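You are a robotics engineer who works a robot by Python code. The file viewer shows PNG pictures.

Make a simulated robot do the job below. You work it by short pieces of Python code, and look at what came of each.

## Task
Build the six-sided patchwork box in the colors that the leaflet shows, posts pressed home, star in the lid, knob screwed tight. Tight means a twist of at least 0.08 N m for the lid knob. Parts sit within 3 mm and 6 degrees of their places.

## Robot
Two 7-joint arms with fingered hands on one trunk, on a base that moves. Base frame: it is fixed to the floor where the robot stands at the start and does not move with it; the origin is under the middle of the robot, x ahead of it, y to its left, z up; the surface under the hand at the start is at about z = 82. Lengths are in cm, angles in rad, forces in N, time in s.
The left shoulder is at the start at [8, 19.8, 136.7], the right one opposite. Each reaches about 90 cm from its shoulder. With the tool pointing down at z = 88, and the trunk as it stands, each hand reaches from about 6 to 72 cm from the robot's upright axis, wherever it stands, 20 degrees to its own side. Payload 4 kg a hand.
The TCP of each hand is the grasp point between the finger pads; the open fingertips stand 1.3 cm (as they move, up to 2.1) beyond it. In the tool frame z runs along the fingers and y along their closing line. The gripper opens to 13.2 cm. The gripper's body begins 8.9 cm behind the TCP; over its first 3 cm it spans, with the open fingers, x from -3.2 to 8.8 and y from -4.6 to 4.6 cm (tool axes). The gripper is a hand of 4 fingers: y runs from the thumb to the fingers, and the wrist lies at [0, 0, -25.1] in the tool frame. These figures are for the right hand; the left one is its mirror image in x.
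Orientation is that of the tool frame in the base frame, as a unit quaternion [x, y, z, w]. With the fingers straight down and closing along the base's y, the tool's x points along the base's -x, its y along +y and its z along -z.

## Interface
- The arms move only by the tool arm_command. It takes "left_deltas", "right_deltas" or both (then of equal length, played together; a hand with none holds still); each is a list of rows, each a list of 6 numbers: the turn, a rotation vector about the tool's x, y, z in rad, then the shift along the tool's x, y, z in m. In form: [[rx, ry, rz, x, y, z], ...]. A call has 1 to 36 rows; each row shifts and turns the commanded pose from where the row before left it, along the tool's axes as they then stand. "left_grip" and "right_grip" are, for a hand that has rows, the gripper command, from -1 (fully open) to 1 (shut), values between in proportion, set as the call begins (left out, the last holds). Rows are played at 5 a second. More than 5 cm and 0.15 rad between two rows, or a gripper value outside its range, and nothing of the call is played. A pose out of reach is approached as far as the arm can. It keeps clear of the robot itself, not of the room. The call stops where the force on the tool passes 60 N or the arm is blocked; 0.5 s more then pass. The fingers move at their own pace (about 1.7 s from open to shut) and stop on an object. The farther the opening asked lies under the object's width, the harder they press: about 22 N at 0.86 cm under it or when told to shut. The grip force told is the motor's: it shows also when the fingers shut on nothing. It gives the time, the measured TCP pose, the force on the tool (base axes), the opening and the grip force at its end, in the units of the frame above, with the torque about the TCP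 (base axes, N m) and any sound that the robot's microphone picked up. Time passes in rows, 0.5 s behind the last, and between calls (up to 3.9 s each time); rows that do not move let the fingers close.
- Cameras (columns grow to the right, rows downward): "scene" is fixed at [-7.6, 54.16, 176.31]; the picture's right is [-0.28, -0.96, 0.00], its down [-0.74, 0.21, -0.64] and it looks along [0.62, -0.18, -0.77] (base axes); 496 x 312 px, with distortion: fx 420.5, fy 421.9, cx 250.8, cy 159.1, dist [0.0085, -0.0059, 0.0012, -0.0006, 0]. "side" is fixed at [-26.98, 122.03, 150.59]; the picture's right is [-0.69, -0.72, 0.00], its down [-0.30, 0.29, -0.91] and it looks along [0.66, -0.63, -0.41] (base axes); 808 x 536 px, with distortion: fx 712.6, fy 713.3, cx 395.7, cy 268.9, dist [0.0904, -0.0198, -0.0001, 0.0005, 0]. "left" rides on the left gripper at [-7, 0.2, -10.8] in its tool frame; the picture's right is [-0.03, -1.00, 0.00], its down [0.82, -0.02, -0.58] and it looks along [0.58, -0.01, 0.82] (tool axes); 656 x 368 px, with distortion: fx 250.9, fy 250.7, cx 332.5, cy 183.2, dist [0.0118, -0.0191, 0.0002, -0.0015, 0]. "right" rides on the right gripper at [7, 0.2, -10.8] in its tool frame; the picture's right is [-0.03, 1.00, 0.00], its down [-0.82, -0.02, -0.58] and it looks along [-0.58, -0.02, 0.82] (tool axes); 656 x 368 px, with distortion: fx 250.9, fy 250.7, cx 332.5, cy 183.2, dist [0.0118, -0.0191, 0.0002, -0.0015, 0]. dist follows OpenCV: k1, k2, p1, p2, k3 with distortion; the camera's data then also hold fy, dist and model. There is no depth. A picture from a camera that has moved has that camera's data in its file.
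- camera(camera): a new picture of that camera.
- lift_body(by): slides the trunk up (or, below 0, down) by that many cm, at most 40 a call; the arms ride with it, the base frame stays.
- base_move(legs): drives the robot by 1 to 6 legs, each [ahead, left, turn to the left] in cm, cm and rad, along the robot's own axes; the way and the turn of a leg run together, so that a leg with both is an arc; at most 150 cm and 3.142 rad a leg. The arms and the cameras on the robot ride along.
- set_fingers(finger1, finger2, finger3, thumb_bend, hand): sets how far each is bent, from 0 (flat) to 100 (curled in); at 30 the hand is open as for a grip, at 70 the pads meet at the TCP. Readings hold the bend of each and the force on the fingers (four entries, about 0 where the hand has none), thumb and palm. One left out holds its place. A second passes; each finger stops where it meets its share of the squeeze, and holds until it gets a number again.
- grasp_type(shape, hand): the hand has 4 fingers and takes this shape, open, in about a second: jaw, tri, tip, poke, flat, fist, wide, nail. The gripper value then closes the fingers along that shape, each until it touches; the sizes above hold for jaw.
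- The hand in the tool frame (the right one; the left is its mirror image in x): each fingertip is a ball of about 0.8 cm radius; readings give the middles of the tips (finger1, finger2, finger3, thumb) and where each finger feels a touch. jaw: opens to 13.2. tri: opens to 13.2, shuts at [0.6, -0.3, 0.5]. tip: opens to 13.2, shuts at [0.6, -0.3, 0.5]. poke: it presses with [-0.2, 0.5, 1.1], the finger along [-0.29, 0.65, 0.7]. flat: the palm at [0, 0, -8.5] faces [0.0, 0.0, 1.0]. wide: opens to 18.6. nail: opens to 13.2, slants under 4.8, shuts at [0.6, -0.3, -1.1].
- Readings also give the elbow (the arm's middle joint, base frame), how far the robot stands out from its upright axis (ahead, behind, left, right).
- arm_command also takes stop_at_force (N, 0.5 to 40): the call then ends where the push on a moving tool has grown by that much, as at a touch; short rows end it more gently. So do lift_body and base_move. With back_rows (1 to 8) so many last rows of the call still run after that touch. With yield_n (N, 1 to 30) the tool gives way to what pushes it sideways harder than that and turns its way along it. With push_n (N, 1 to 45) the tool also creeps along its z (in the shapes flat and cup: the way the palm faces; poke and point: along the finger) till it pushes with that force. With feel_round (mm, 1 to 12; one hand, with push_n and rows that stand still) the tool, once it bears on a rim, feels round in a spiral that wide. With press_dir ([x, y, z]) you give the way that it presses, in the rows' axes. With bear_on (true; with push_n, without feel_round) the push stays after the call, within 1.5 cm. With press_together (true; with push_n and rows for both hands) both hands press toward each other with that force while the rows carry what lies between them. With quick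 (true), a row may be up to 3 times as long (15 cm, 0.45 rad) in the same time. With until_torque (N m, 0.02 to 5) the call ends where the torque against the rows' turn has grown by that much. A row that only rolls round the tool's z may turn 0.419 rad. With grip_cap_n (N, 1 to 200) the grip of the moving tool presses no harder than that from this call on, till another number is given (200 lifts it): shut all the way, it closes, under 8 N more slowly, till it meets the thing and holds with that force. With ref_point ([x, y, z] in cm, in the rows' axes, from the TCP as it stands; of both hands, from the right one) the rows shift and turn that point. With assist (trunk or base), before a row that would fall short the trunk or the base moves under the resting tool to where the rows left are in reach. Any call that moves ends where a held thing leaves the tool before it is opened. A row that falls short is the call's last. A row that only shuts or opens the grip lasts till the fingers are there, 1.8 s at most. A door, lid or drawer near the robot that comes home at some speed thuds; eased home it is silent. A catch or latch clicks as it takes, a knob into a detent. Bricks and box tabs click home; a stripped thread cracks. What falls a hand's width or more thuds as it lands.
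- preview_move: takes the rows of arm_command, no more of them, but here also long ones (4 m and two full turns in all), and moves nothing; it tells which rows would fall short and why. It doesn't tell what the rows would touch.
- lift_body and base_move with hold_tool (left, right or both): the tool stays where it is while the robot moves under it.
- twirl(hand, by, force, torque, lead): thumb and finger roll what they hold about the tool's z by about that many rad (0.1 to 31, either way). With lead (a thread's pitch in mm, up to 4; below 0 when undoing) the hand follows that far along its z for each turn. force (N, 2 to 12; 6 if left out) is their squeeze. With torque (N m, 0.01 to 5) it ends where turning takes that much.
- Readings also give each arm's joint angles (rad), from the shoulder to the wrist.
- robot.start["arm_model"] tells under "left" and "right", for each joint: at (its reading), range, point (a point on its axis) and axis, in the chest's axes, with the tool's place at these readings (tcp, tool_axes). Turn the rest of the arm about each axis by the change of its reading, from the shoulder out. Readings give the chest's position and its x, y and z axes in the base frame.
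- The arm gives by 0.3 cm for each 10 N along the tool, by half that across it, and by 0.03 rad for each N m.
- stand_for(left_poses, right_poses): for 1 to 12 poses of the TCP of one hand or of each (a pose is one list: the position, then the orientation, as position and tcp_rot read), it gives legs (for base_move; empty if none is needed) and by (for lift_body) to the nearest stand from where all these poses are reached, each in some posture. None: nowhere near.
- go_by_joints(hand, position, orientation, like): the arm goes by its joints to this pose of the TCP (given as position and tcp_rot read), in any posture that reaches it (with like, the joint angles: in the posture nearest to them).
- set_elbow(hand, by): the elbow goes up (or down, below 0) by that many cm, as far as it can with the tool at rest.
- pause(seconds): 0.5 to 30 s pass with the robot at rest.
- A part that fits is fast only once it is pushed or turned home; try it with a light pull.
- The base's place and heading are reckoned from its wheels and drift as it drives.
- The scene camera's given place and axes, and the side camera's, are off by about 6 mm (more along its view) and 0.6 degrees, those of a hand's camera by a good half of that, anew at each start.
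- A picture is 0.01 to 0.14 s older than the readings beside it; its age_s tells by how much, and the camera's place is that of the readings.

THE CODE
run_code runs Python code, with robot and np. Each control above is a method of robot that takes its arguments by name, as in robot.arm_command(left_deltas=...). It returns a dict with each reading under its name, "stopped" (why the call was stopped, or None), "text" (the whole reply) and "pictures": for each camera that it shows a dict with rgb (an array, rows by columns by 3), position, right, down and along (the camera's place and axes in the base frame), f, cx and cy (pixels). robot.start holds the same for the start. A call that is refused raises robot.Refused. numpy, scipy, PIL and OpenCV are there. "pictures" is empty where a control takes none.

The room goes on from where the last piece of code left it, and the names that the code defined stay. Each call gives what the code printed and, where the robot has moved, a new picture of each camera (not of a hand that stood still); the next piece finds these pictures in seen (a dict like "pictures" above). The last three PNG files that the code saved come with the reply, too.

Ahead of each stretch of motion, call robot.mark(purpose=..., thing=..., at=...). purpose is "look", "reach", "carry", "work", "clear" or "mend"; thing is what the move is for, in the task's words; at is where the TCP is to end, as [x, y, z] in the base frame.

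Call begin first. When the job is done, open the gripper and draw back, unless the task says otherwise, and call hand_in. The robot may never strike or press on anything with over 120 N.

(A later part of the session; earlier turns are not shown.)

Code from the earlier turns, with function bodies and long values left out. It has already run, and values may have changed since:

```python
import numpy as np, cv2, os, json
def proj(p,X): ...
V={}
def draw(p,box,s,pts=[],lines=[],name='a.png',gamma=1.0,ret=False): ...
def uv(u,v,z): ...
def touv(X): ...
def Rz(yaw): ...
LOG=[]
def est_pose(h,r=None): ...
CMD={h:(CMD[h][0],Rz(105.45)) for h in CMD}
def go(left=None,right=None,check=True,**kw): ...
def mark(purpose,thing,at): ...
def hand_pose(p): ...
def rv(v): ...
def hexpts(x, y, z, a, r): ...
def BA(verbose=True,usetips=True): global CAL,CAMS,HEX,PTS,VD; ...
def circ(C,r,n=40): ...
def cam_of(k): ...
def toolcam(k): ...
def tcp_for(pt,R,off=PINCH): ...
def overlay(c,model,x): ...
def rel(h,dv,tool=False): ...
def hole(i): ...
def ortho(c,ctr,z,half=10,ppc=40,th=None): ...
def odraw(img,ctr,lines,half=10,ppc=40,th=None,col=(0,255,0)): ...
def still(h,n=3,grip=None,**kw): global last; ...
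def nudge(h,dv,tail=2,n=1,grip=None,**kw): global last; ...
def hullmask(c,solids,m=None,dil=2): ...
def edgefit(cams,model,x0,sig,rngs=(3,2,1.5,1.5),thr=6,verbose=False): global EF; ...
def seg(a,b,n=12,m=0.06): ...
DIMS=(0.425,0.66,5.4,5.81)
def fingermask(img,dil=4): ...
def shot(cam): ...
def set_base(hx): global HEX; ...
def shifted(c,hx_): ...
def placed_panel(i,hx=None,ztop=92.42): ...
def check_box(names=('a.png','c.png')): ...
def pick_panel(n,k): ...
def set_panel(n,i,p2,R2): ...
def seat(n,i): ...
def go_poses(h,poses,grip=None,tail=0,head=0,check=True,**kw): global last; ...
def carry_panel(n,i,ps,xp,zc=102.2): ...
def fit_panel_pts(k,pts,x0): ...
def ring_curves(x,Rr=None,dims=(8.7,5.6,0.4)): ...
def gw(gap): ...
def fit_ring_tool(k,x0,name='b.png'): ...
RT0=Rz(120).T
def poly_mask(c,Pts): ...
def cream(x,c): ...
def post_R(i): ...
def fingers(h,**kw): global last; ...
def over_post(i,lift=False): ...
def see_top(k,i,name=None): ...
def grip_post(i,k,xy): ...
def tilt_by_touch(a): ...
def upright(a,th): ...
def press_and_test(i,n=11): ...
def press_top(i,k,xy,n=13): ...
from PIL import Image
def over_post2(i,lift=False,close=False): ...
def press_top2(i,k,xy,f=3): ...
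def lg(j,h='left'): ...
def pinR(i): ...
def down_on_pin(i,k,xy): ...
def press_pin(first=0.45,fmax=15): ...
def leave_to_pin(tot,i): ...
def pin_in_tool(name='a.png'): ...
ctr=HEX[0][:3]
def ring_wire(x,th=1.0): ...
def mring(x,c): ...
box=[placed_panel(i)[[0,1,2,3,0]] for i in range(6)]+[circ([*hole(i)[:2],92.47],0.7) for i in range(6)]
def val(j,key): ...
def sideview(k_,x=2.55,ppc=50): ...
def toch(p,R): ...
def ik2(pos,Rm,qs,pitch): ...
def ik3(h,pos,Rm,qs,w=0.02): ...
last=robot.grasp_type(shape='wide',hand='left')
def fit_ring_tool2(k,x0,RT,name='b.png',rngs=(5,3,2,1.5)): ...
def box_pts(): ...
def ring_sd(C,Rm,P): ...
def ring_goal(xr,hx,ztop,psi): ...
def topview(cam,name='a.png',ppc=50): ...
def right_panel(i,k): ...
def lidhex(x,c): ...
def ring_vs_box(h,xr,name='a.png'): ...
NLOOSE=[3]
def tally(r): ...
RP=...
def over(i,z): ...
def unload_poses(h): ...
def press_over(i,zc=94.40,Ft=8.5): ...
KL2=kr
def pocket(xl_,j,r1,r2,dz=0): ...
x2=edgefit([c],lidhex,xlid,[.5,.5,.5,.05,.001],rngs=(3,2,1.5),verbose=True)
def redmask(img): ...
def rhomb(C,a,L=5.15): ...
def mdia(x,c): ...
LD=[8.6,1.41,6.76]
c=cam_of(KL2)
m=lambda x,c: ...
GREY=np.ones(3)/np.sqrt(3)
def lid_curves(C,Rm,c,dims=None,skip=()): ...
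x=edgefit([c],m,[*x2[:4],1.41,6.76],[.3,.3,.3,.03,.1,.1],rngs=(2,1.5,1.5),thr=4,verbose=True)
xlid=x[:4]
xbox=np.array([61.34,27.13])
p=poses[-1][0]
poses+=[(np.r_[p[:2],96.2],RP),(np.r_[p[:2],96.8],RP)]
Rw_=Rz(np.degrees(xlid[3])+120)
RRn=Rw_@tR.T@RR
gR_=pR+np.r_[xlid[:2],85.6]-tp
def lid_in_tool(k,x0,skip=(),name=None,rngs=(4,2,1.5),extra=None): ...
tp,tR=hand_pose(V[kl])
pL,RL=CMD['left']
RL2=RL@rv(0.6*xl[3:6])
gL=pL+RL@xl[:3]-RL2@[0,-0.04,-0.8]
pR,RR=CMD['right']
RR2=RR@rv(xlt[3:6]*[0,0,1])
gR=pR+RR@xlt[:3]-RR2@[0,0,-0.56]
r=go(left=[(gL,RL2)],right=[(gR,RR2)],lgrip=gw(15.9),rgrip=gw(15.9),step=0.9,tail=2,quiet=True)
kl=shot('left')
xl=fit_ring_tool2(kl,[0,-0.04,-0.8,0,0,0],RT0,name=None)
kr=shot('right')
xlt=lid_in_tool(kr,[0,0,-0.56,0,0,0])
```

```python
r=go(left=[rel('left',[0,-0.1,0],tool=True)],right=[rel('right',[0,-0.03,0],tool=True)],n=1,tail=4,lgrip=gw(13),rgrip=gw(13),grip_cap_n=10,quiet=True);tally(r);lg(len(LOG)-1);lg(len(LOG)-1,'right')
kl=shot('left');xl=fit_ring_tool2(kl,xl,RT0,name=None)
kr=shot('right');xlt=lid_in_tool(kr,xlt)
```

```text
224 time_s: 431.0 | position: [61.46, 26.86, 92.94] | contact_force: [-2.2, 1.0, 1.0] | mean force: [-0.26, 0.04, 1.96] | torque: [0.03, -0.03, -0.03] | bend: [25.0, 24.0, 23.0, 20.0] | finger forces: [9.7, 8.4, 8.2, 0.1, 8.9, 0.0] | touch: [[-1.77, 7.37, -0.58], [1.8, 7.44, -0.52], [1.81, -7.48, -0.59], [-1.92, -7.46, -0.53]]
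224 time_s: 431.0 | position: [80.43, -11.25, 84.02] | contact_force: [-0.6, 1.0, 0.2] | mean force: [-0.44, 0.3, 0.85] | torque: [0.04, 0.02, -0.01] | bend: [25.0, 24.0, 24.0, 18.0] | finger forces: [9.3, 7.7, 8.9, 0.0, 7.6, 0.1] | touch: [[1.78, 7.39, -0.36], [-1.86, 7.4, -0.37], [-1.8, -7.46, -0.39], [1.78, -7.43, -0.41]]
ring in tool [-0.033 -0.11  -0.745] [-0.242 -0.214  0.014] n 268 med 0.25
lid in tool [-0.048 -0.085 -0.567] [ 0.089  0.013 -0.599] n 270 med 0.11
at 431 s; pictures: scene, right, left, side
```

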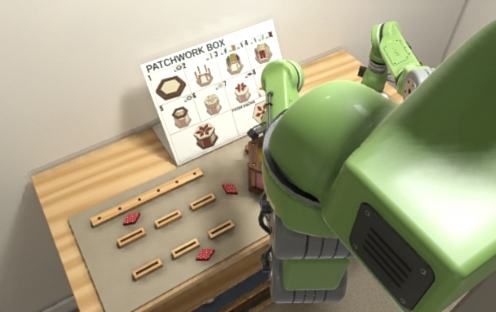

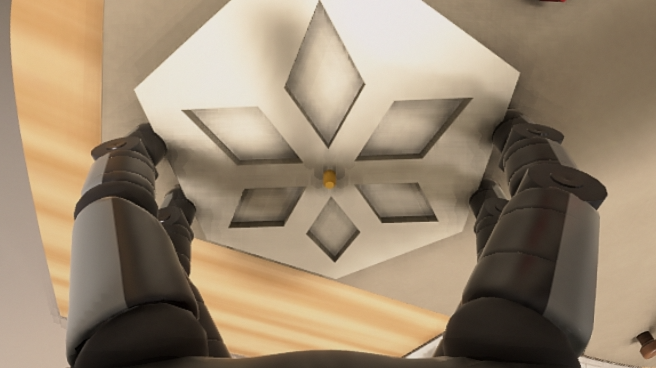

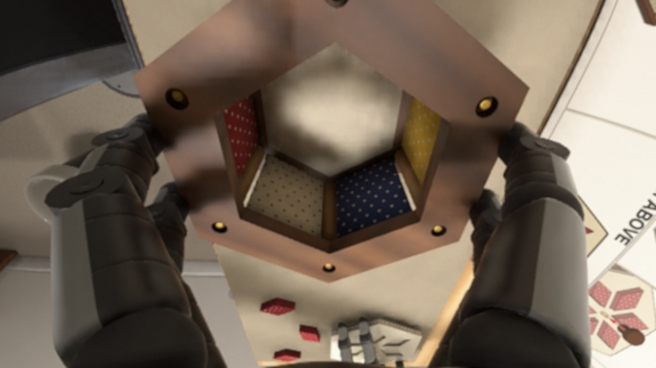

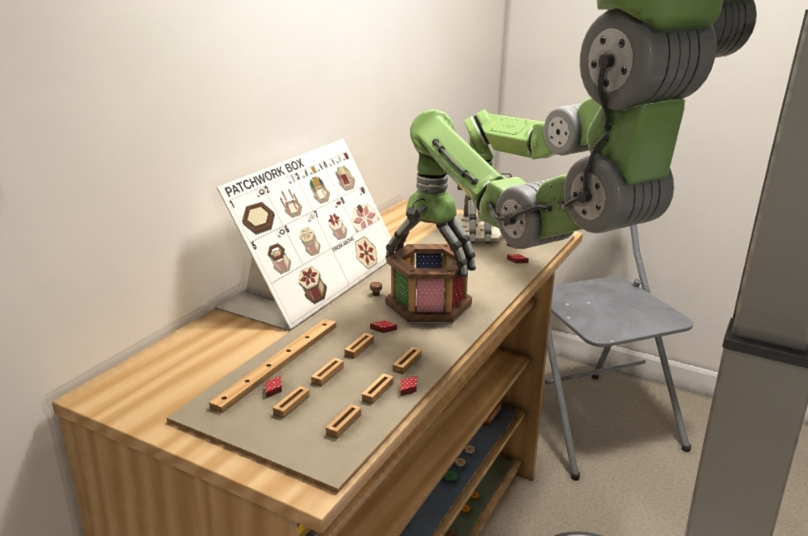

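```python
mark("carry","lid",uv(-4,-18.3,84.0))
r=go(left=[rel('left',[0,0,2.4])],right=[rel('right',[0,0,2.4])],step=0.45,tail=1,grip_cap_n=10,quiet=True);tally(r);lg(len(LOG)-1);lg(len(LOG)-1,'right')
xl,xb,Cw,Rw,k=ring_vs_box('left',xl)
kr=shot('right');xlt=lid_in_tool(kr,xlt)
ks_=shot('side');cS=cam_of(ks_);q=proj(cS,np.r_[HEX[0][:2],89])[0]
draw(cS,(q[0]-60,q[1]-75,q[0]+90,q[1]+55),8,[],[proj(cS,l) for l in box],name='b.png',gamma=0.8)
```

```text
HEARD pop, pop, pop -> loose 6
225 time_s: 432.9 | position: [61.35, 26.88, 95.21] | contact_force: [0.0, -0.3, -0.7] | torque: [0.02, -0.04, -0.02] | bend: [24.0, 24.0, 23.0, 20.0] | finger forces: [9.1, 8.9, 8.2, 0.0, 10.1, 0.0] | touch: [[-1.86, 7.44, -0.53], [1.74, 7.4, -0.63], [1.8, -7.51, -0.5], [-1.88, -7.51, -0.45]] | heard: pop, pop, pop
225 time_s: 432.9 | position: [80.49, -11.23, 86.39] | contact_force: [0.2, 0.1, 0.1] | torque: [0.01, 0.0, 0.0] | bend: [25.0, 24.0, 24.0, 19.0] | finger forces: [8.4, 8.0, 8.8, 0.0, 7.4, 0.0] | touch: [[1.75, 7.45, -0.44], [-1.78, 7.43, -0.34], [-1.88, -7.46, -0.41], [1.8, -7.48, -0.27]] | heard: pop, pop, pop
ring in tool [-0.031 -0.098 -0.718] [-0.261 -0.185 -0.07 ] n 269 med 0.26
fit [61.355 27.071  0.265  0.086] n 80 med res px 0.06
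ring [61.465 26.943 95.909] base-ring [-0.11   0.128] model-ring [-0.098  0.172] yaw base 15.20 ring 15.40 tilt [ 0.308 -0.325]
lid in tool [-0.041 -0.082 -0.54 ] [ 0.119  0.28  -0.571] n 274 med 0.12
at 433 s; pictures: scene, right, left, side, a.png, b.png
```

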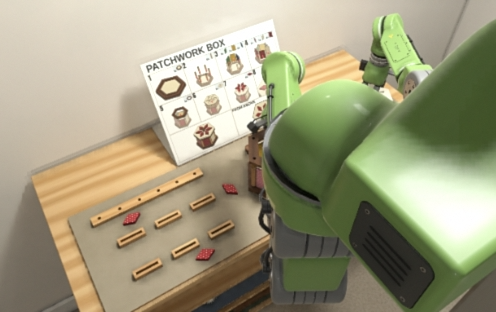

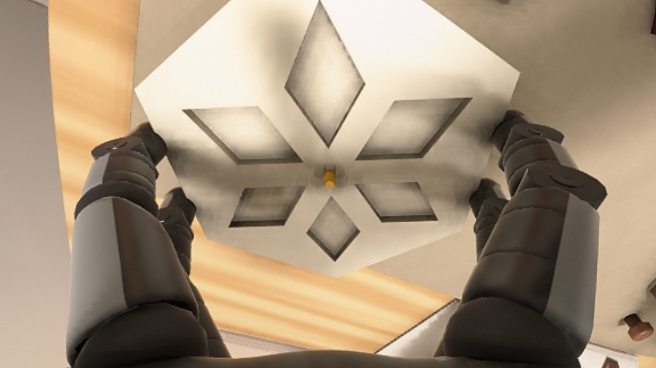

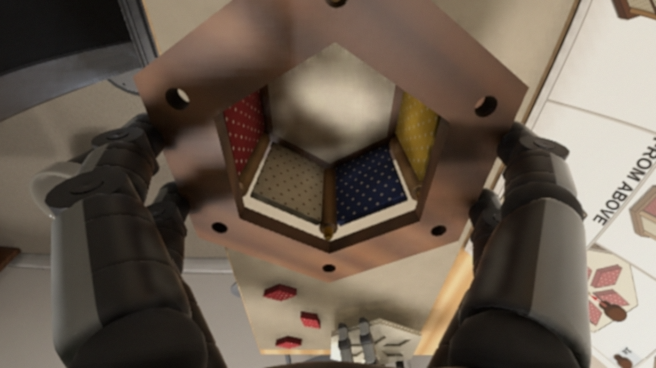

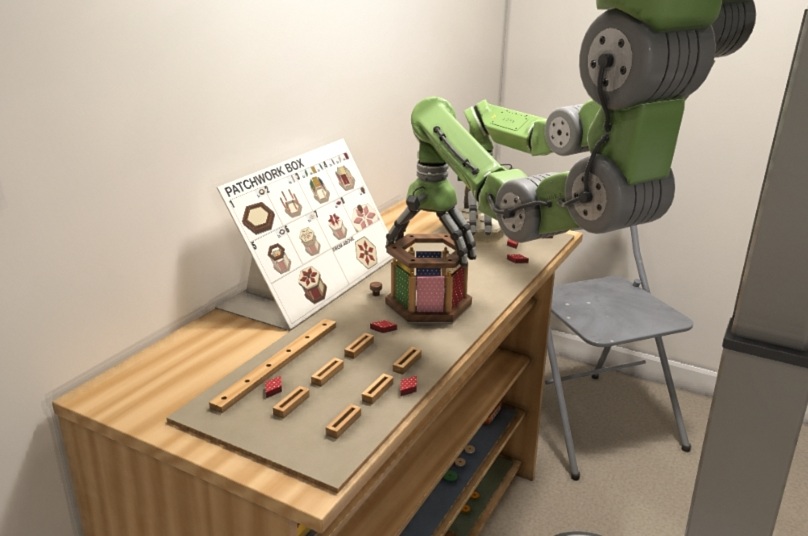

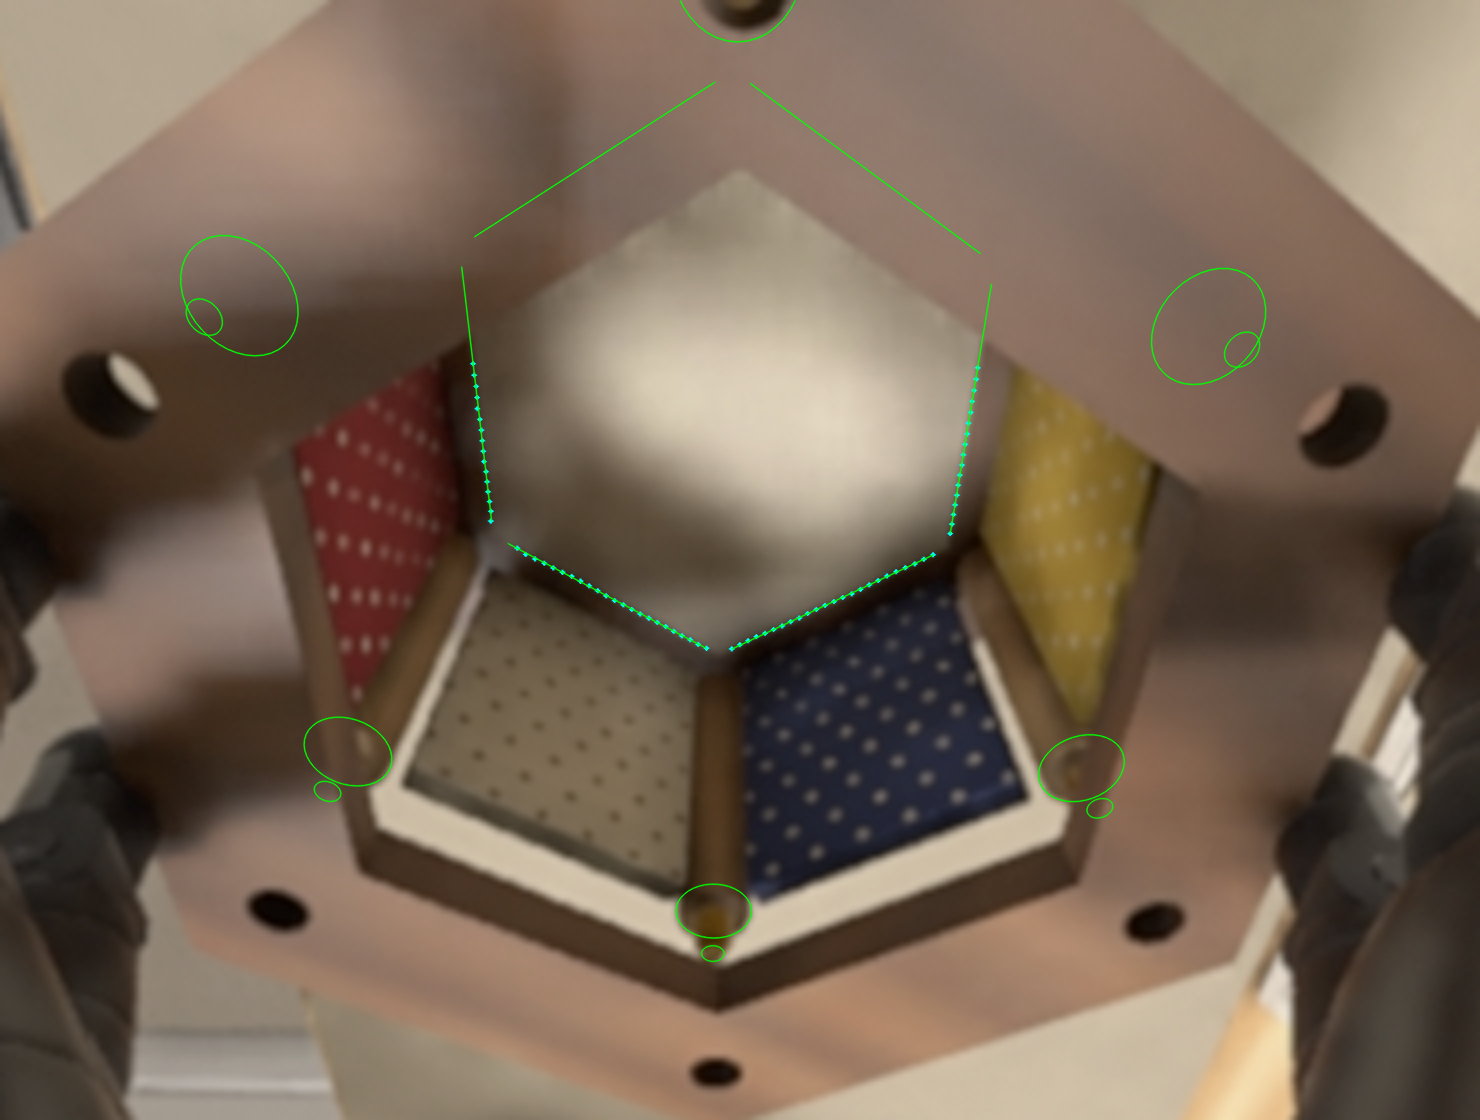

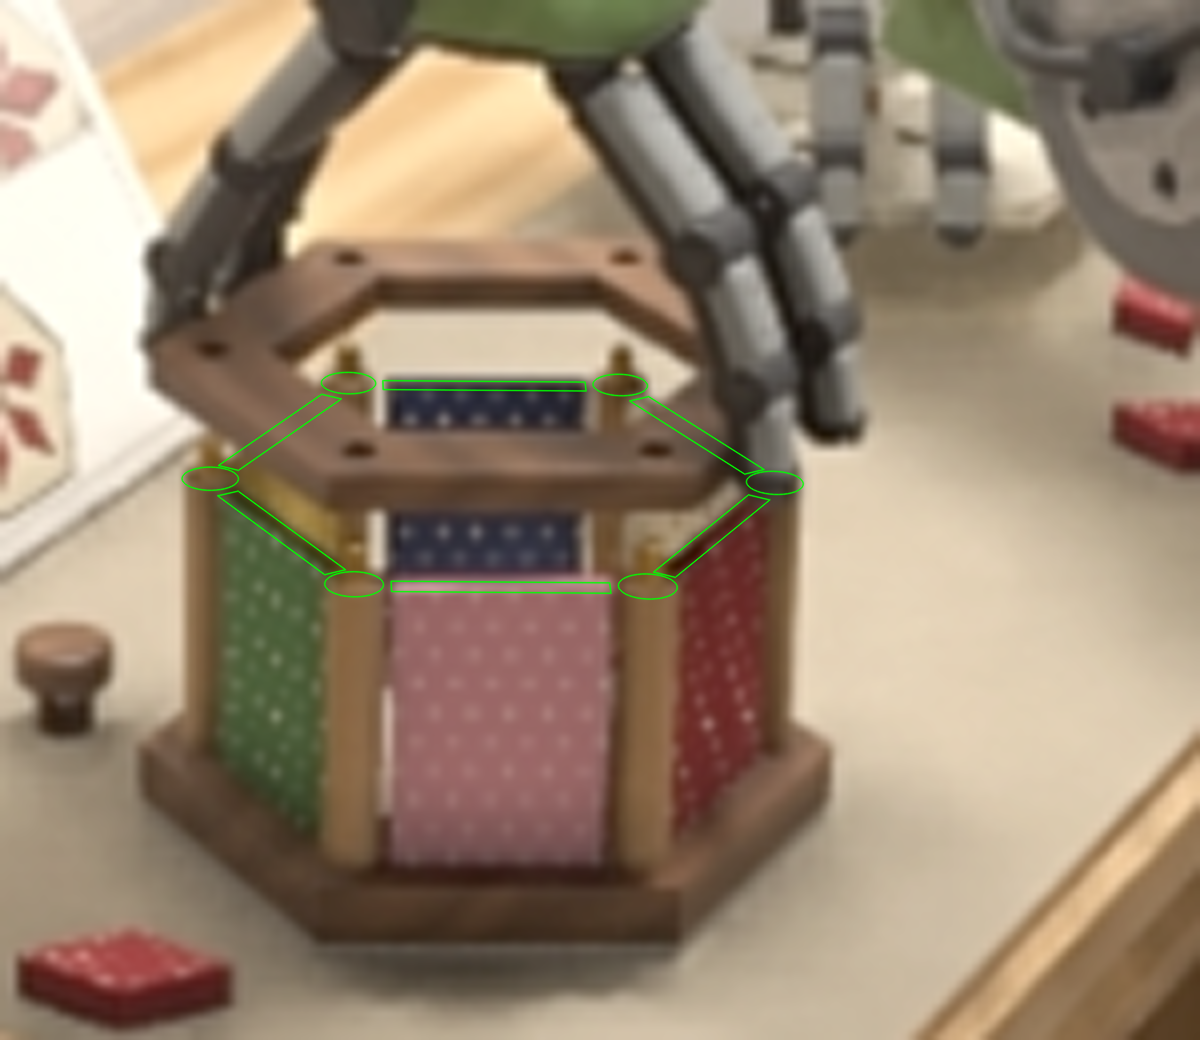

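```python
LP=uv(-4,-18.3,0);pL,RL=CMD['left'];pR,RR=CMD['right']
r=go(left=[(uv(0,27,95.3),RL)],right=[(np.r_[LP[:2],86.6],RR),(np.r_[LP[:2],85.0],RR)],step=2.2,rad=1.2,tail=1,grip_cap_n=10);tally(r)
kr=shot('right');xlt=lid_in_tool(kr,xlt);tp,tR=hand_pose(V[kr]);print(tp+tR@xlt[:3])
r=go(right=[rel('right',[0,0,84.55-(tp+tR@xlt[:3])[2]])],step=0.25,ease=False,stop_at_force=3,tail=1,grip_cap_n=10,quiet=True);lg(len(LOG)-1,'right');tally(r)
```

```text
left rows 14 cmd [54.281 53.182 95.3  ] est-cmd [-0.118 -0.155 -0.382] yaw 195.32 tilt [-0.04   0.131]
right rows 14 cmd [62.611  8.475 85.   ] est-cmd [-0.022 -0.066  0.254] yaw 135.24 tilt [ 0.014 -0.031]
t=437.0 stopped=None
 left pos [54.12, 53.08, 94.94] F [0.4, -0.6, -0.7] T [0.01, 0.01, 0.02] gap 14.92 gf 10.1 ff [8.6, 10.0, 7.7, 0.0, 10.8, 0.0]
 right pos [62.55, 8.45, 85.17] F [1.4, -0.3, -1.6] T [0.0, -0.01, -0.01] gap 14.95 gf 10.1 ff [8.5, 7.8, 8.6, 0.1, 7.6, 0.0]
  left_touch: [[-1.77, 7.42, -0.64], [1.8, 7.37, -0.58], [1.77, -7.52, -0.48], [-1.94, -7.47, -0.57]]
  right_touch: [[1.79, 7.42, -0.38], [-1.77, 7.45, -0.29], [-1.77, -7.48, -0.35], [1.82, -7.51, -0.3]]
  left joints allow a turn about the tool's z of: [2.094, -4.363]
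  right joints allow a turn about the tool's z of: [2.967, -3.316]
lid in tool [-0.049 -0.079 -0.523] [ 0.112  0.251 -0.542] n 259 med 0.12
[62.68   8.387 85.777]
227 time_s: 438.5 | position: [62.59, 8.34, 84.1] | contact_force: [-0.1, -1.2, 1.5] | torque: [0.03, 0.04, -0.01] | bend: [25.0, 24.0, 24.0, 19.0] | finger forces: [8.5, 7.7, 8.8, 0.1, 7.8, 0.1] | touch: [[1.83, 7.38, -0.39], [-1.87, 7.38, -0.37], [-1.74, -7.48, -0.32], [1.78, -7.46, -0.3]]
at 438 s; pictures: scene, right, left, side
```

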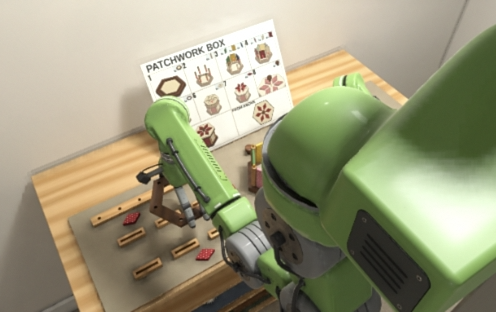

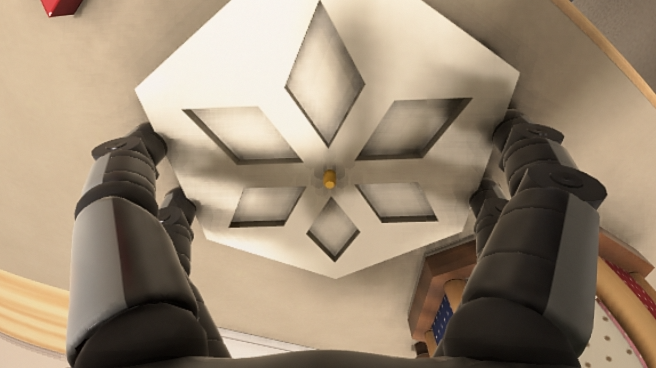

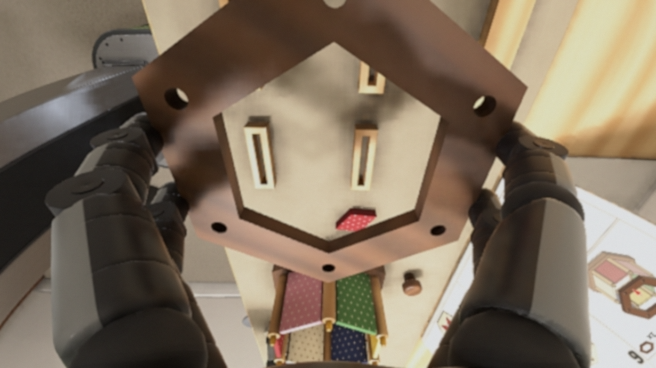

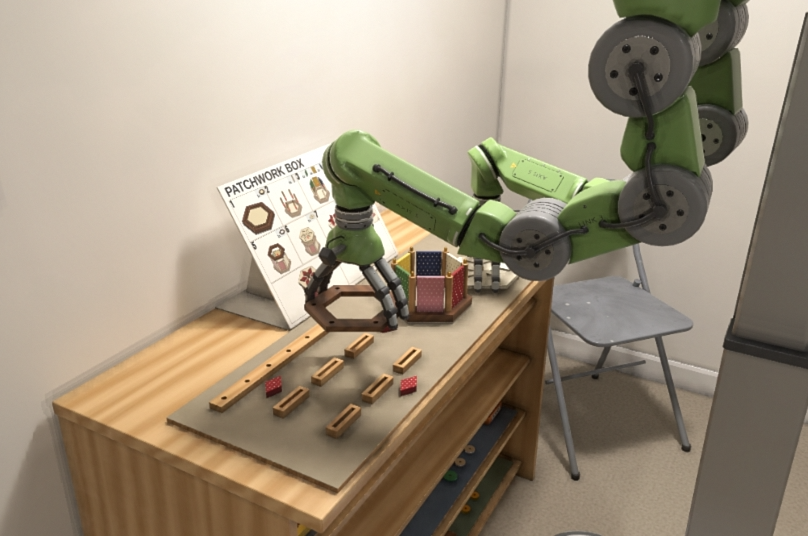

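```python
PSR={1:95,4:115,0:155,3:175,5:215,2:235};POR=np.array([1.8,0,0.5])
def pinRr(i): return Rz(PSR[i])
mark("clear","lid",rel('right',[0,0,4.5])[0])
r=still('right',2,grip=gw(16.3),grip_cap_n=10);tally(r)
r=go(right=[rel('right',[0,0,4.8])],step=2.5,quiet=True,grip_cap_n=10)
kr=shot('right');xlt=lid_in_tool(kr,xlt+[0,0,4.8,0,0,0]);tp,tR=hand_pose(V[kr]);Rw=tR@rv(xlt[3:])@RT0
LID=np.r_[tp+tR@xlt[:3],np.arctan2(Rw[1,0],Rw[0,0])%(np.pi/3)];print('LID',LID,np.degrees(LID[3]),touv(LID[:3]))
p,R=CMD['right'];g=tcp_for([*hole(1)[:2],93.1],pinRr(1),POR)
mark("mend","post",g)
r=go(right=[(np.r_[p[:2],96.8],Rz(125)),(np.r_[g[:2],96.6],pinRr(1)),(np.r_[g[:2],95.1],pinRr(1))],rgrip=gw(1.3),grip_cap_n=200,step=2.0,rad=1.5,tail=2);tally(r)
print(r['right_fingertips'],r['left_finger forces'])
k=shot('right');xy=see_top(k,1,'a.png')
```

```text
lid in tool [-0.078 -0.095  4.175] [ 0.002  0.009 -0.494] n 295 med 0.08
LID [62.792  8.389 84.685  0.275] 15.784049800926065 [ -3.849 -18.431  84.685]
right rows 12 cmd [64.975 20.512 95.1  ] est-cmd [-0.249  0.041  0.254] yaw 95.63 tilt [ 0.434 -0.27 ]
t=444.0 stopped=None
 right pos [64.67, 20.63, 95.31] F [0.4, 0.9, -0.5] T [0.01, -0.01, 0.02] gap 1.32 gf 0.1 ff [0.0, 0.0, 0.0, 0.0, 0.0, 0.1]
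  left_mean force: [-0.3, -0.19, -0.71]
  left_touch: [[-1.81, 7.51, -0.61], [1.77, 7.41, -0.61], [1.74, -7.52, -0.61], [-1.85, -7.5, -0.46]]
  right_mean force: [0.17, 0.29, 0.09]
  right joints allow a turn about the tool's z of: [2.269, -4.189]
[[1.8, 1.43, 0.51], [-1.79, 1.37, 0.53], [-1.78, -1.4, 0.52], [1.84, -1.56, 0.46]] [9.4, 8.8, 6.5, 0.0, 12.0, 0.0]
post 1 seen-model [-0.027  0.086] n 43 med 0.88
at 444 s; pictures: scene, right, side, a.png
```

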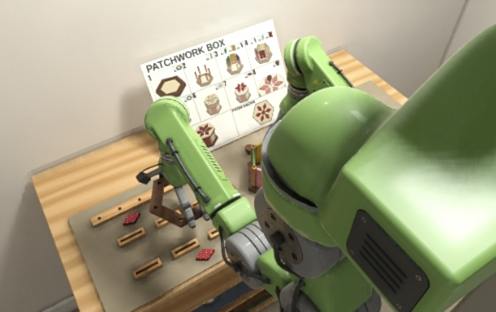

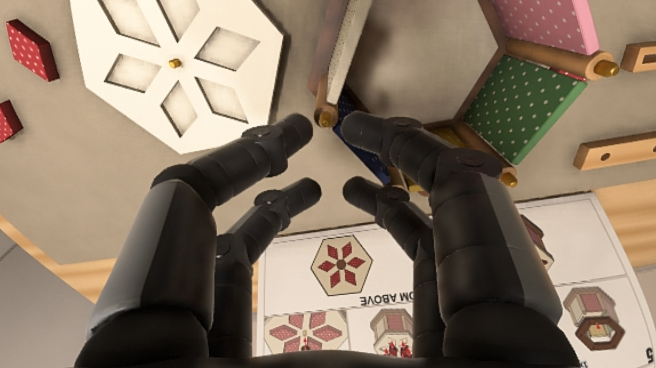

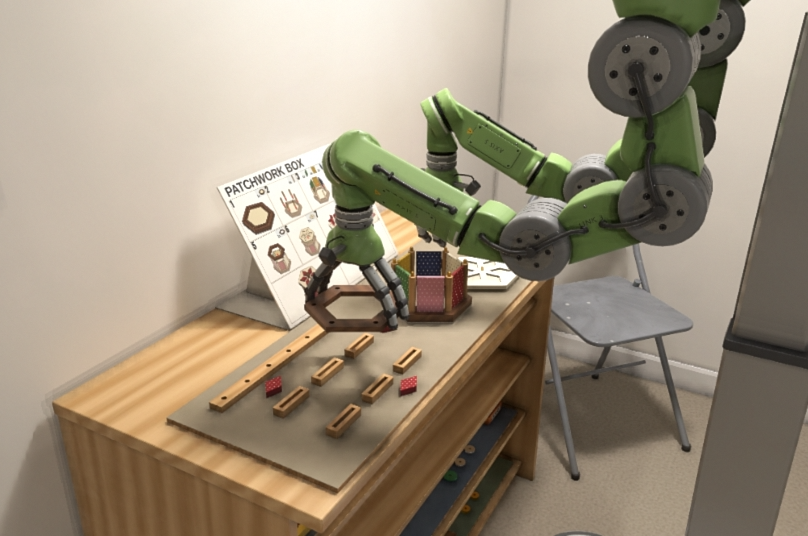

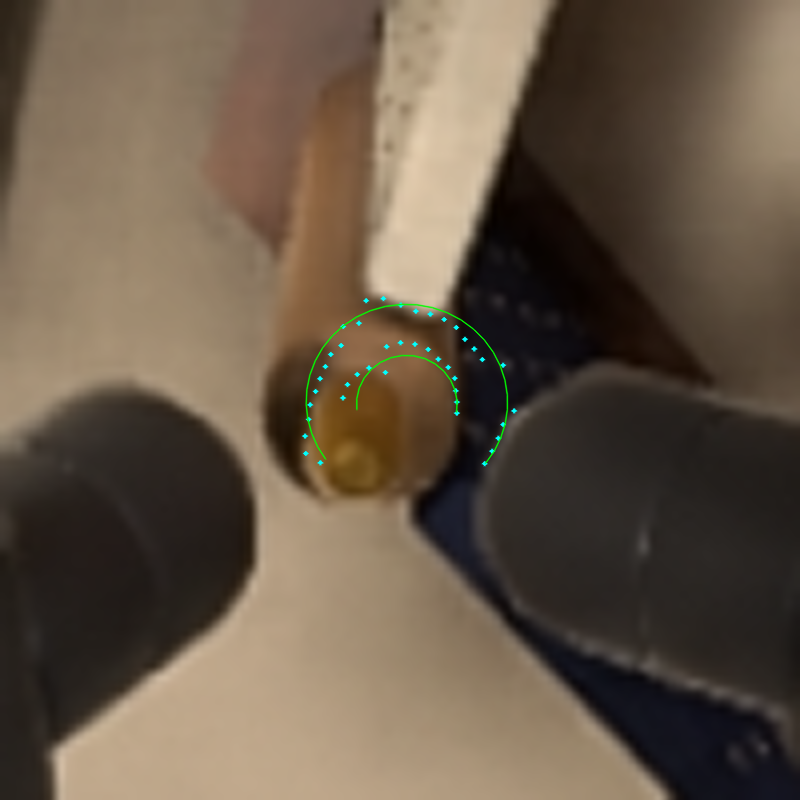

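```python
c=cam_of(k);c['mask']=hullmask(c,[placed_panel(1),placed_panel(2)],fingermask(c['rgb']),dil=5)
xb=edgefit([c],cream,[*HEX[0][:2]+[0,-0.2],HEX[0][3],0],[.3,.3,.03,.05],rngs=(4,2,1.5),verbose=True);print(HEX[0],np.degrees(xb[2]))
im=ortho(c,ctr,92.45,half=8.5,ppc=50);odraw(im,ctr,box,half=8.5,ppc=50)
im2=ortho(c,ctr,85.08,half=8.5,ppc=50);odraw(im2,ctr,[hexpts(*HEX[0][:4],DIMS[3])[[0,1,2,3,4,5,0]]],half=8.5,ppc=50)
Image.fromarray(np.hstack([im,im2])).save('a.png')
ks_=shot('side');cS=cam_of(ks_);c0=cam_of('side191');q=proj(cS,np.r_[HEX[0][:2],86])[0]
Image.fromarray(np.vstack([draw(c_,(q[0]-50,q[1]-20,q[0]+50,q[1]+25),12,[],[proj(c_,hexpts(*HEX[0][:2],83,HEX[0][3],8.9)[[0,1,2,3,4,5,0]])],ret=True,gamma=0.8) for c_ in(c0,cS)])).save('b.png')
```

```text
fit [61.411 26.877  0.266  0.082] n 57 med res px 0.05
[61.367 27.115 85.076  0.262  7.   ] 15.214287059058416
at 444 s; pictures: a.png, b.png
```

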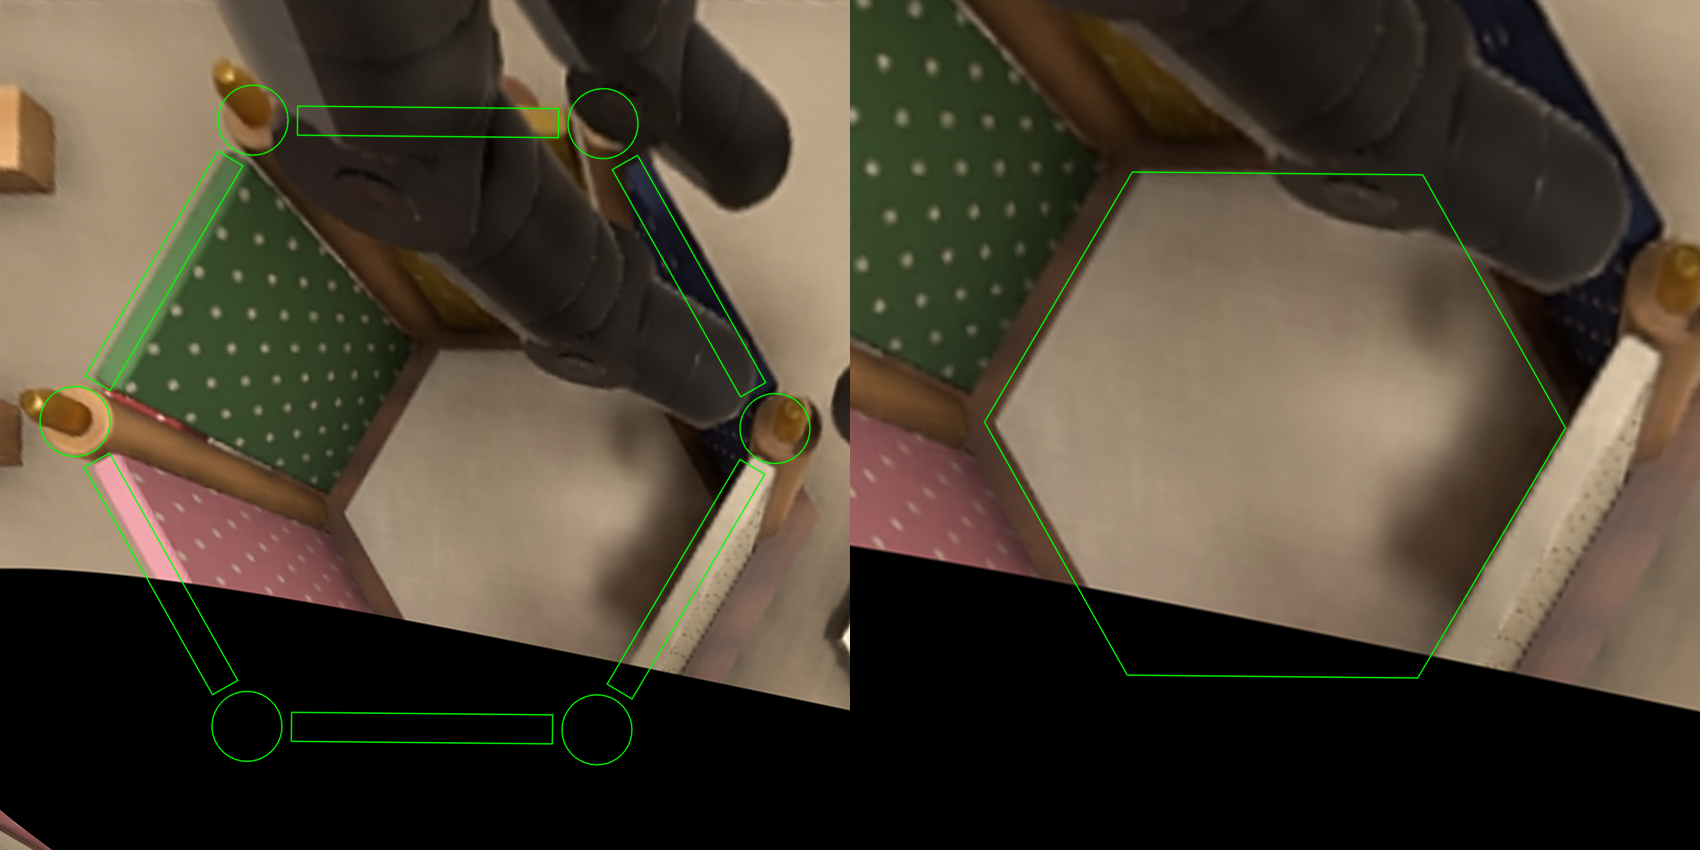

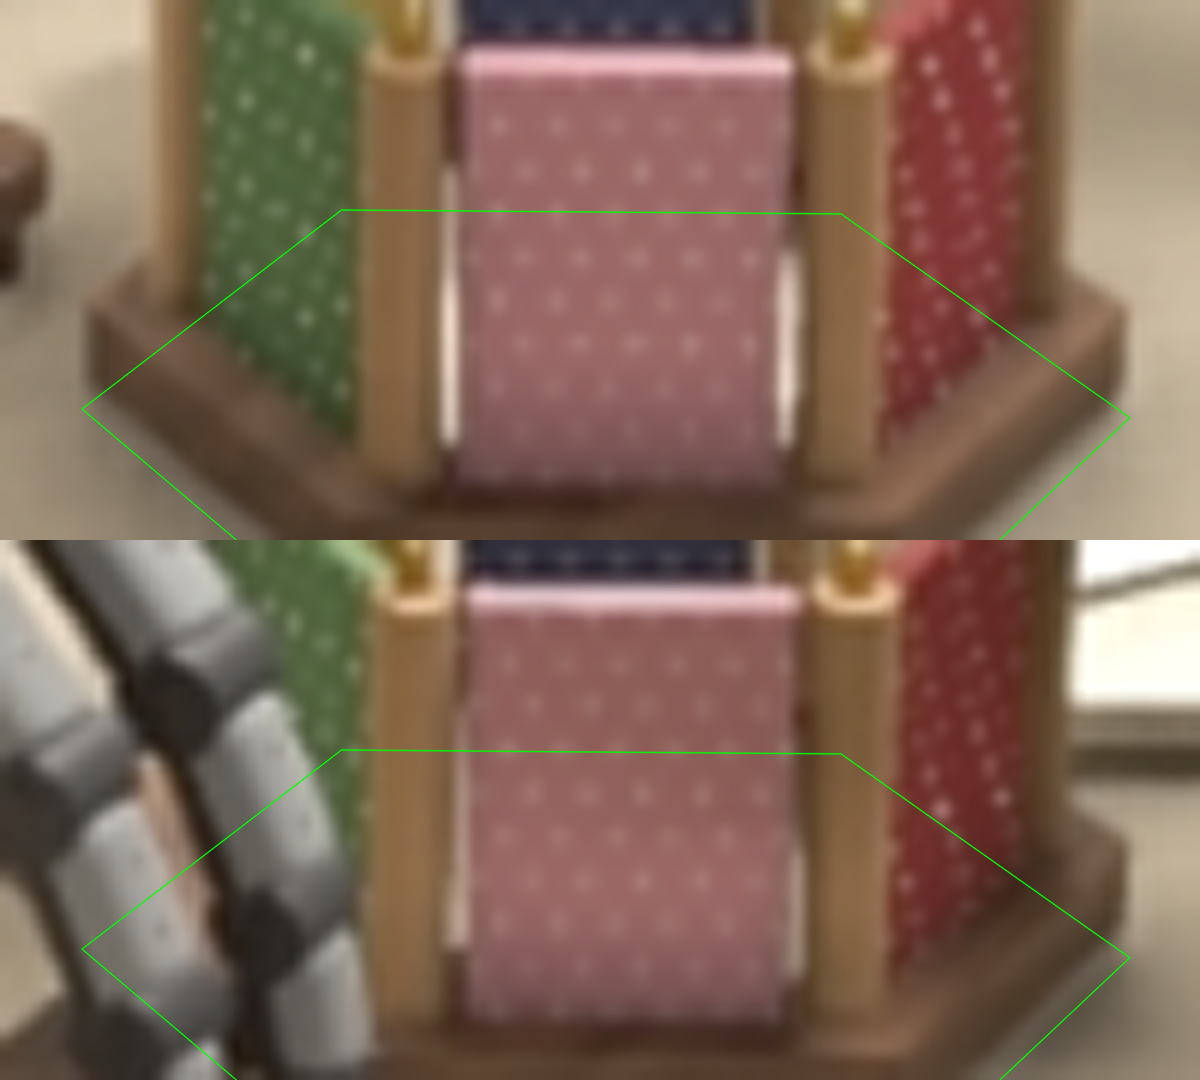

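```python
def set_hex(x,y,yaw):
    global box,ctr
    HEX[0][0],HEX[0][1],HEX[0][3]=x,y,yaw
    for i,q in enumerate(hexpts(*HEX[0])):PTS['h%d'%i]=q
    box=[placed_panel(i)[[0,1,2,3,0]] for i in range(6)]+[circ([*hole(i)[:2],92.47],0.7) for i in range(6)];ctr=HEX[0][:3]
set_hex(61.41,26.9,np.radians(15.2))
def mtop(x,c):
    top=np.r_[x,92.52];v=c['position']-top;v[2]=0;e1=v/np.linalg.norm(v);e2=np.cross([0,0,1.],e1)
    t=np.linspace(-2.3,2.3,30)[:,None];t2=np.linspace(-1.7,1.7,16)[:,None];t3=np.linspace(-3,3,14)[:,None]
    return [top+0.7*(np.cos(t)*e1+np.sin(t)*e2),top+0.35*(np.cos(t2)*e1+np.sin(t2)*e2),top+[0,0,0.92]+0.2*(np.cos(t3)*e1+np.sin(t3)*e2)]
def see_top2(k,i,name=None):
    c=cam_of(k);best=None
    for d in [(0,0),(.18,0),(-.18,0),(0,.18),(0,-.18)]:
        x=edgefit([c],mtop,hole(i)[:2]+d,[.3,.3],rngs=(3,2,1.5),thr=4);s=EF['med']*60/max(EF['n'],1)
        if best is None or s<best[0]:best=(s,x,EF)
    s,x,E=best;print('post',i,'seen-model',x-hole(i)[:2],'n',E['n'],'med %.2f'%E['med'])
    q=proj(c,np.r_[x,92.5])[0];im=draw(c,(q[0]-30,q[1]-30,q[0]+30,q[1]+30),8,E['pts'][0],overlay(c,mtop,x),ret=True,gamma=0.8)
    if name:Image.fromarray(im).save(name)
    return x,E['med'],im
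def down_on_pin_r(i,k,xy):
    tp,tR=hand_pose(V[k]);dl=tcp_for([*xy,93.17],tR,POR)-tp;assert np.abs(dl[:2]).max()<0.5
    p,R=CMD['right'];g=p+dl
    r=go(right=[(np.r_[g[:2],p[2]-0.4],R),(g,R)],step=0.5,rad=0.05,ease=False,stop_at_force=3,quiet=True,tail=1);tally(r)
    assert not r['stopped']
    k=shot('right');tp,tR=hand_pose(V[k]);x,med,im=see_top2(k,i)
    off=tR.T@(np.r_[x,93.15]-tp)-POR;print('pin off in tool',off)
    return off,im
xy,med,im=see_top2(k,1,'a.png')
off,im=down_on_pin_r(1,k,xy);Image.fromarray(im).save('b.png')
```

```text
post 1 seen-model [ 0.038 -0.031] n 60 med 0.20
post 1 seen-model [ 0.054 -0.042] n 58 med 0.40
pin off in tool [ 0.056  0.087 -0.086]
at 445 s; pictures: scene, right, side, a.png, b.png
```

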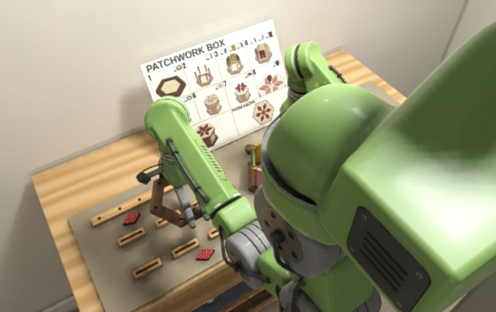

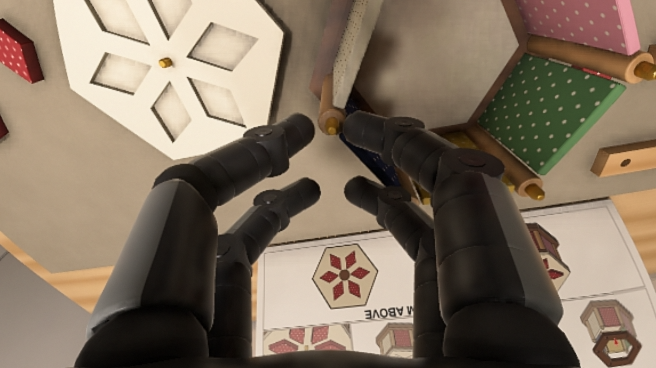

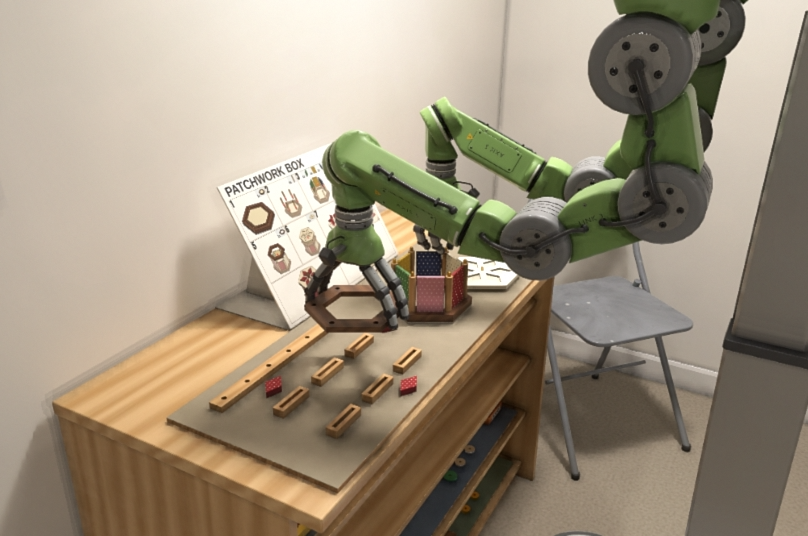

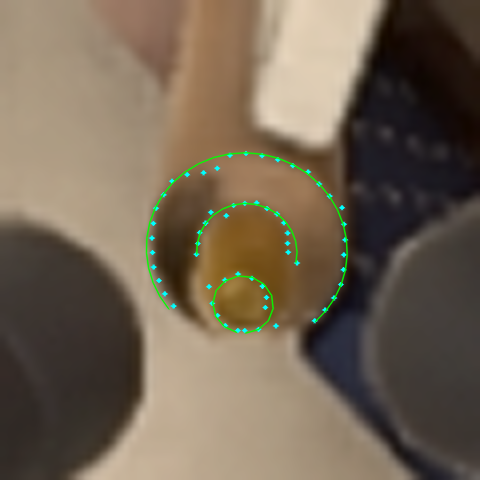

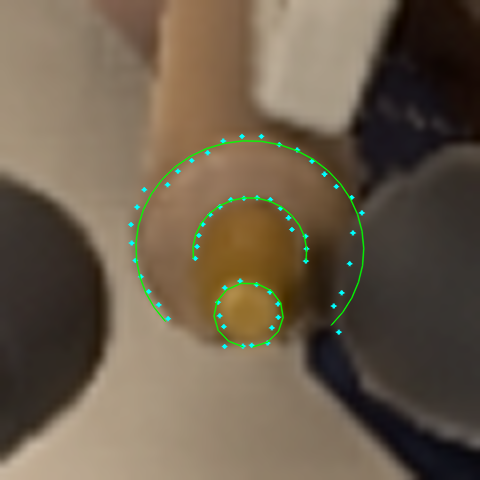

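```python
POR=np.array([1.8,-0.055,0.5])
def pinch_press(off,first=0.38):
    global last
    p,R=CMD['right'];d=R@np.r_[off[:2],0]*0.9
    r=go(right=[(p+d,R)],n=1,tail=3,rgrip=1,grip_cap_n=7,quiet=True,check=False);tally(r)
    F=np.array(r['right_mean force']);print('pinch',F,r['right_finger forces'])
    dz=first;snap='snap' in str(r.get('heard'))
    for it in range(4):
        if snap: break
        lat=0.02*F[:2]*(np.hypot(*F[:2])>0.7)
        r=nudge('right',[lat[0],lat[1],-dz],n=2 if it==0 else 1,tail=2,grip_cap_n=7);tally(r);dz=0.16
        F=np.array(r['right_mean force']);snap='snap' in str(r.get('heard'))
        if 'pop' in str(r.get('heard')) or np.hypot(F[0],F[1])>2.6 or F[2]>10: break
    return snap and 'pop' not in str(r.get('heard')),F
ok,F=pinch_press(off+[0,0.055,0]);print(ok,F,NLOOSE)
```

```text
pinch [-0.02 -0.32  0.37] [7.0, 0.0, 0.0, 0.0, 7.0, 0.0]
right nudge [-0.   -0.   -0.38] est [65.121 20.428 93.643] F [-0.2, -0.1, 7.3] mean [0.62, -0.7, 7.54] T [0.0, 0.13, 0.0] stop None snap
HEARD snap -> loose 5
True [ 0.62 -0.7   7.54] [5]
at 447 s; pictures: scene, right, side
```

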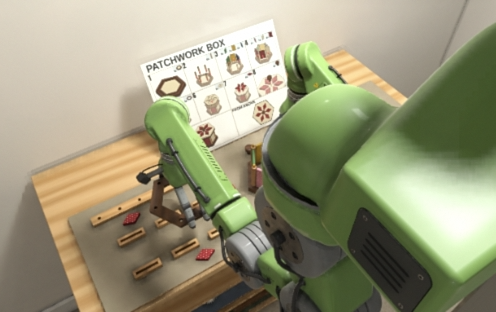

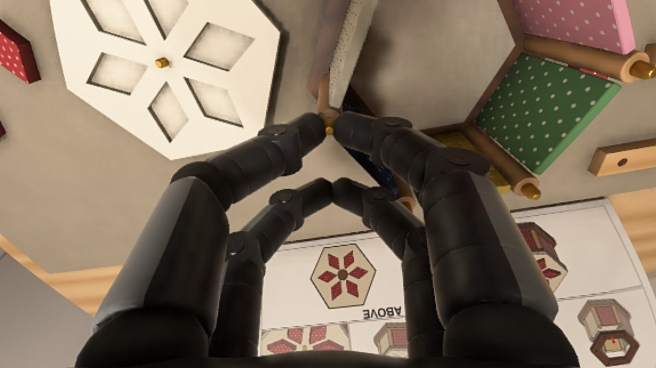

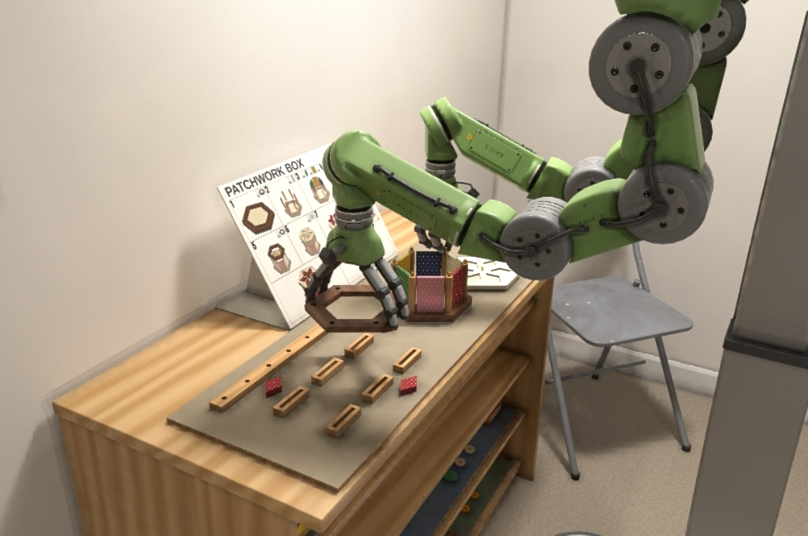

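```python
def release_pin(F):
    r=nudge('right',[0,0,max(F[2]-2.5,0)/20],n=1,tail=1,grip_cap_n=7);tally(r)
    r=still('right',1,grip=gw(1.3),grip_cap_n=7);tally(r)
def next_pin(i):
    R2=pinRr(i);g=tcp_for([*hole(i)[:2],93.1],R2,POR);p0,R=CMD['right'];e=est_pose('right')[0]-p0;mark("mend","post",g)
    r=go(right=[(np.r_[p0[:2],95.6],R),(np.r_[g[:2],95.8],R2),(np.r_[g[:2],94.9],R2)],rad=0.8,step=3,tail=1,quiet=True,grip_cap_n=7);tally(r)
    k=shot('right');xy,med,im=see_top2(k,i);assert med<0.5
    off,im2=down_on_pin_r(i,k,xy);assert np.abs(off[:2]).max()<0.2
    ok,F=pinch_press(off);return ok,F,np.vstack([im,im2])
ims=[]
for i in (4,0):
    n0=NLOOSE[0];release_pin(F);assert NLOOSE[0]==n0
    ok,F,im=next_pin(i);ims.append(im);Image.fromarray(np.hstack(ims)).save('a.png')
    if not ok: break
print(NLOOSE,last['left_finger forces'],last.get('left_touch'))
```

```text
right nudge [0.    0.    0.252] est [65.137 20.424 93.681] F [-1.1, -0.7, 3.5] mean None T [0.03, 0.08, 0.03] stop None 
post 4 seen-model [0.087 0.007] n 60 med 0.30
post 4 seen-model [0.284 0.06 ] n 60 med 0.40
pin off in tool [0.014 0.002 0.093]
pinch [0.27 0.37 0.03] [7.1, 0.0, 0.1, 0.0, 7.1, 0.1]
right nudge [ 0.    0.   -0.38] est [61.314 34.561 93.593] F [-1.3, -0.8, 5.4] mean [-0.6, 0.81, 5.08] T [-0.01, 0.12, -0.04] stop None snap
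HEARD snap -> loose 4
right nudge [0.    0.    0.129] est [61.284 34.563 93.607] F [-0.7, 0.1, 3.9] mean None T [0.04, 0.11, 0.0] stop None 
post 0 seen-model [0.208 0.077] n 60 med 0.19
post 0 seen-model [ 0.135 -0.   ] n 60 med 0.37
pin off in tool [-0.035 -0.02   0.012]
pinch [-0.2   0.05  0.21] [6.5, 0.1, 0.1, 0.0, 6.5, 0.0]
right nudge [-0.    0.   -0.38] est [69.021 26.788 93.539] F [-1.9, -1.2, 6.9] mean [-1.96, -1.21, 6.78] T [-0.11, 0.16, -0.04] stop None snap
HEARD snap -> loose 3
[3] [8.0, 9.2, 5.9, 0.0, 11.6, 0.0] [[-1.74, 7.35, -0.62], [1.89, 7.38, -0.59], [1.8, -7.51, -0.51], [-1.87, -7.48, -0.43]]
at 464 s; pictures: scene, right, side, a.png
```

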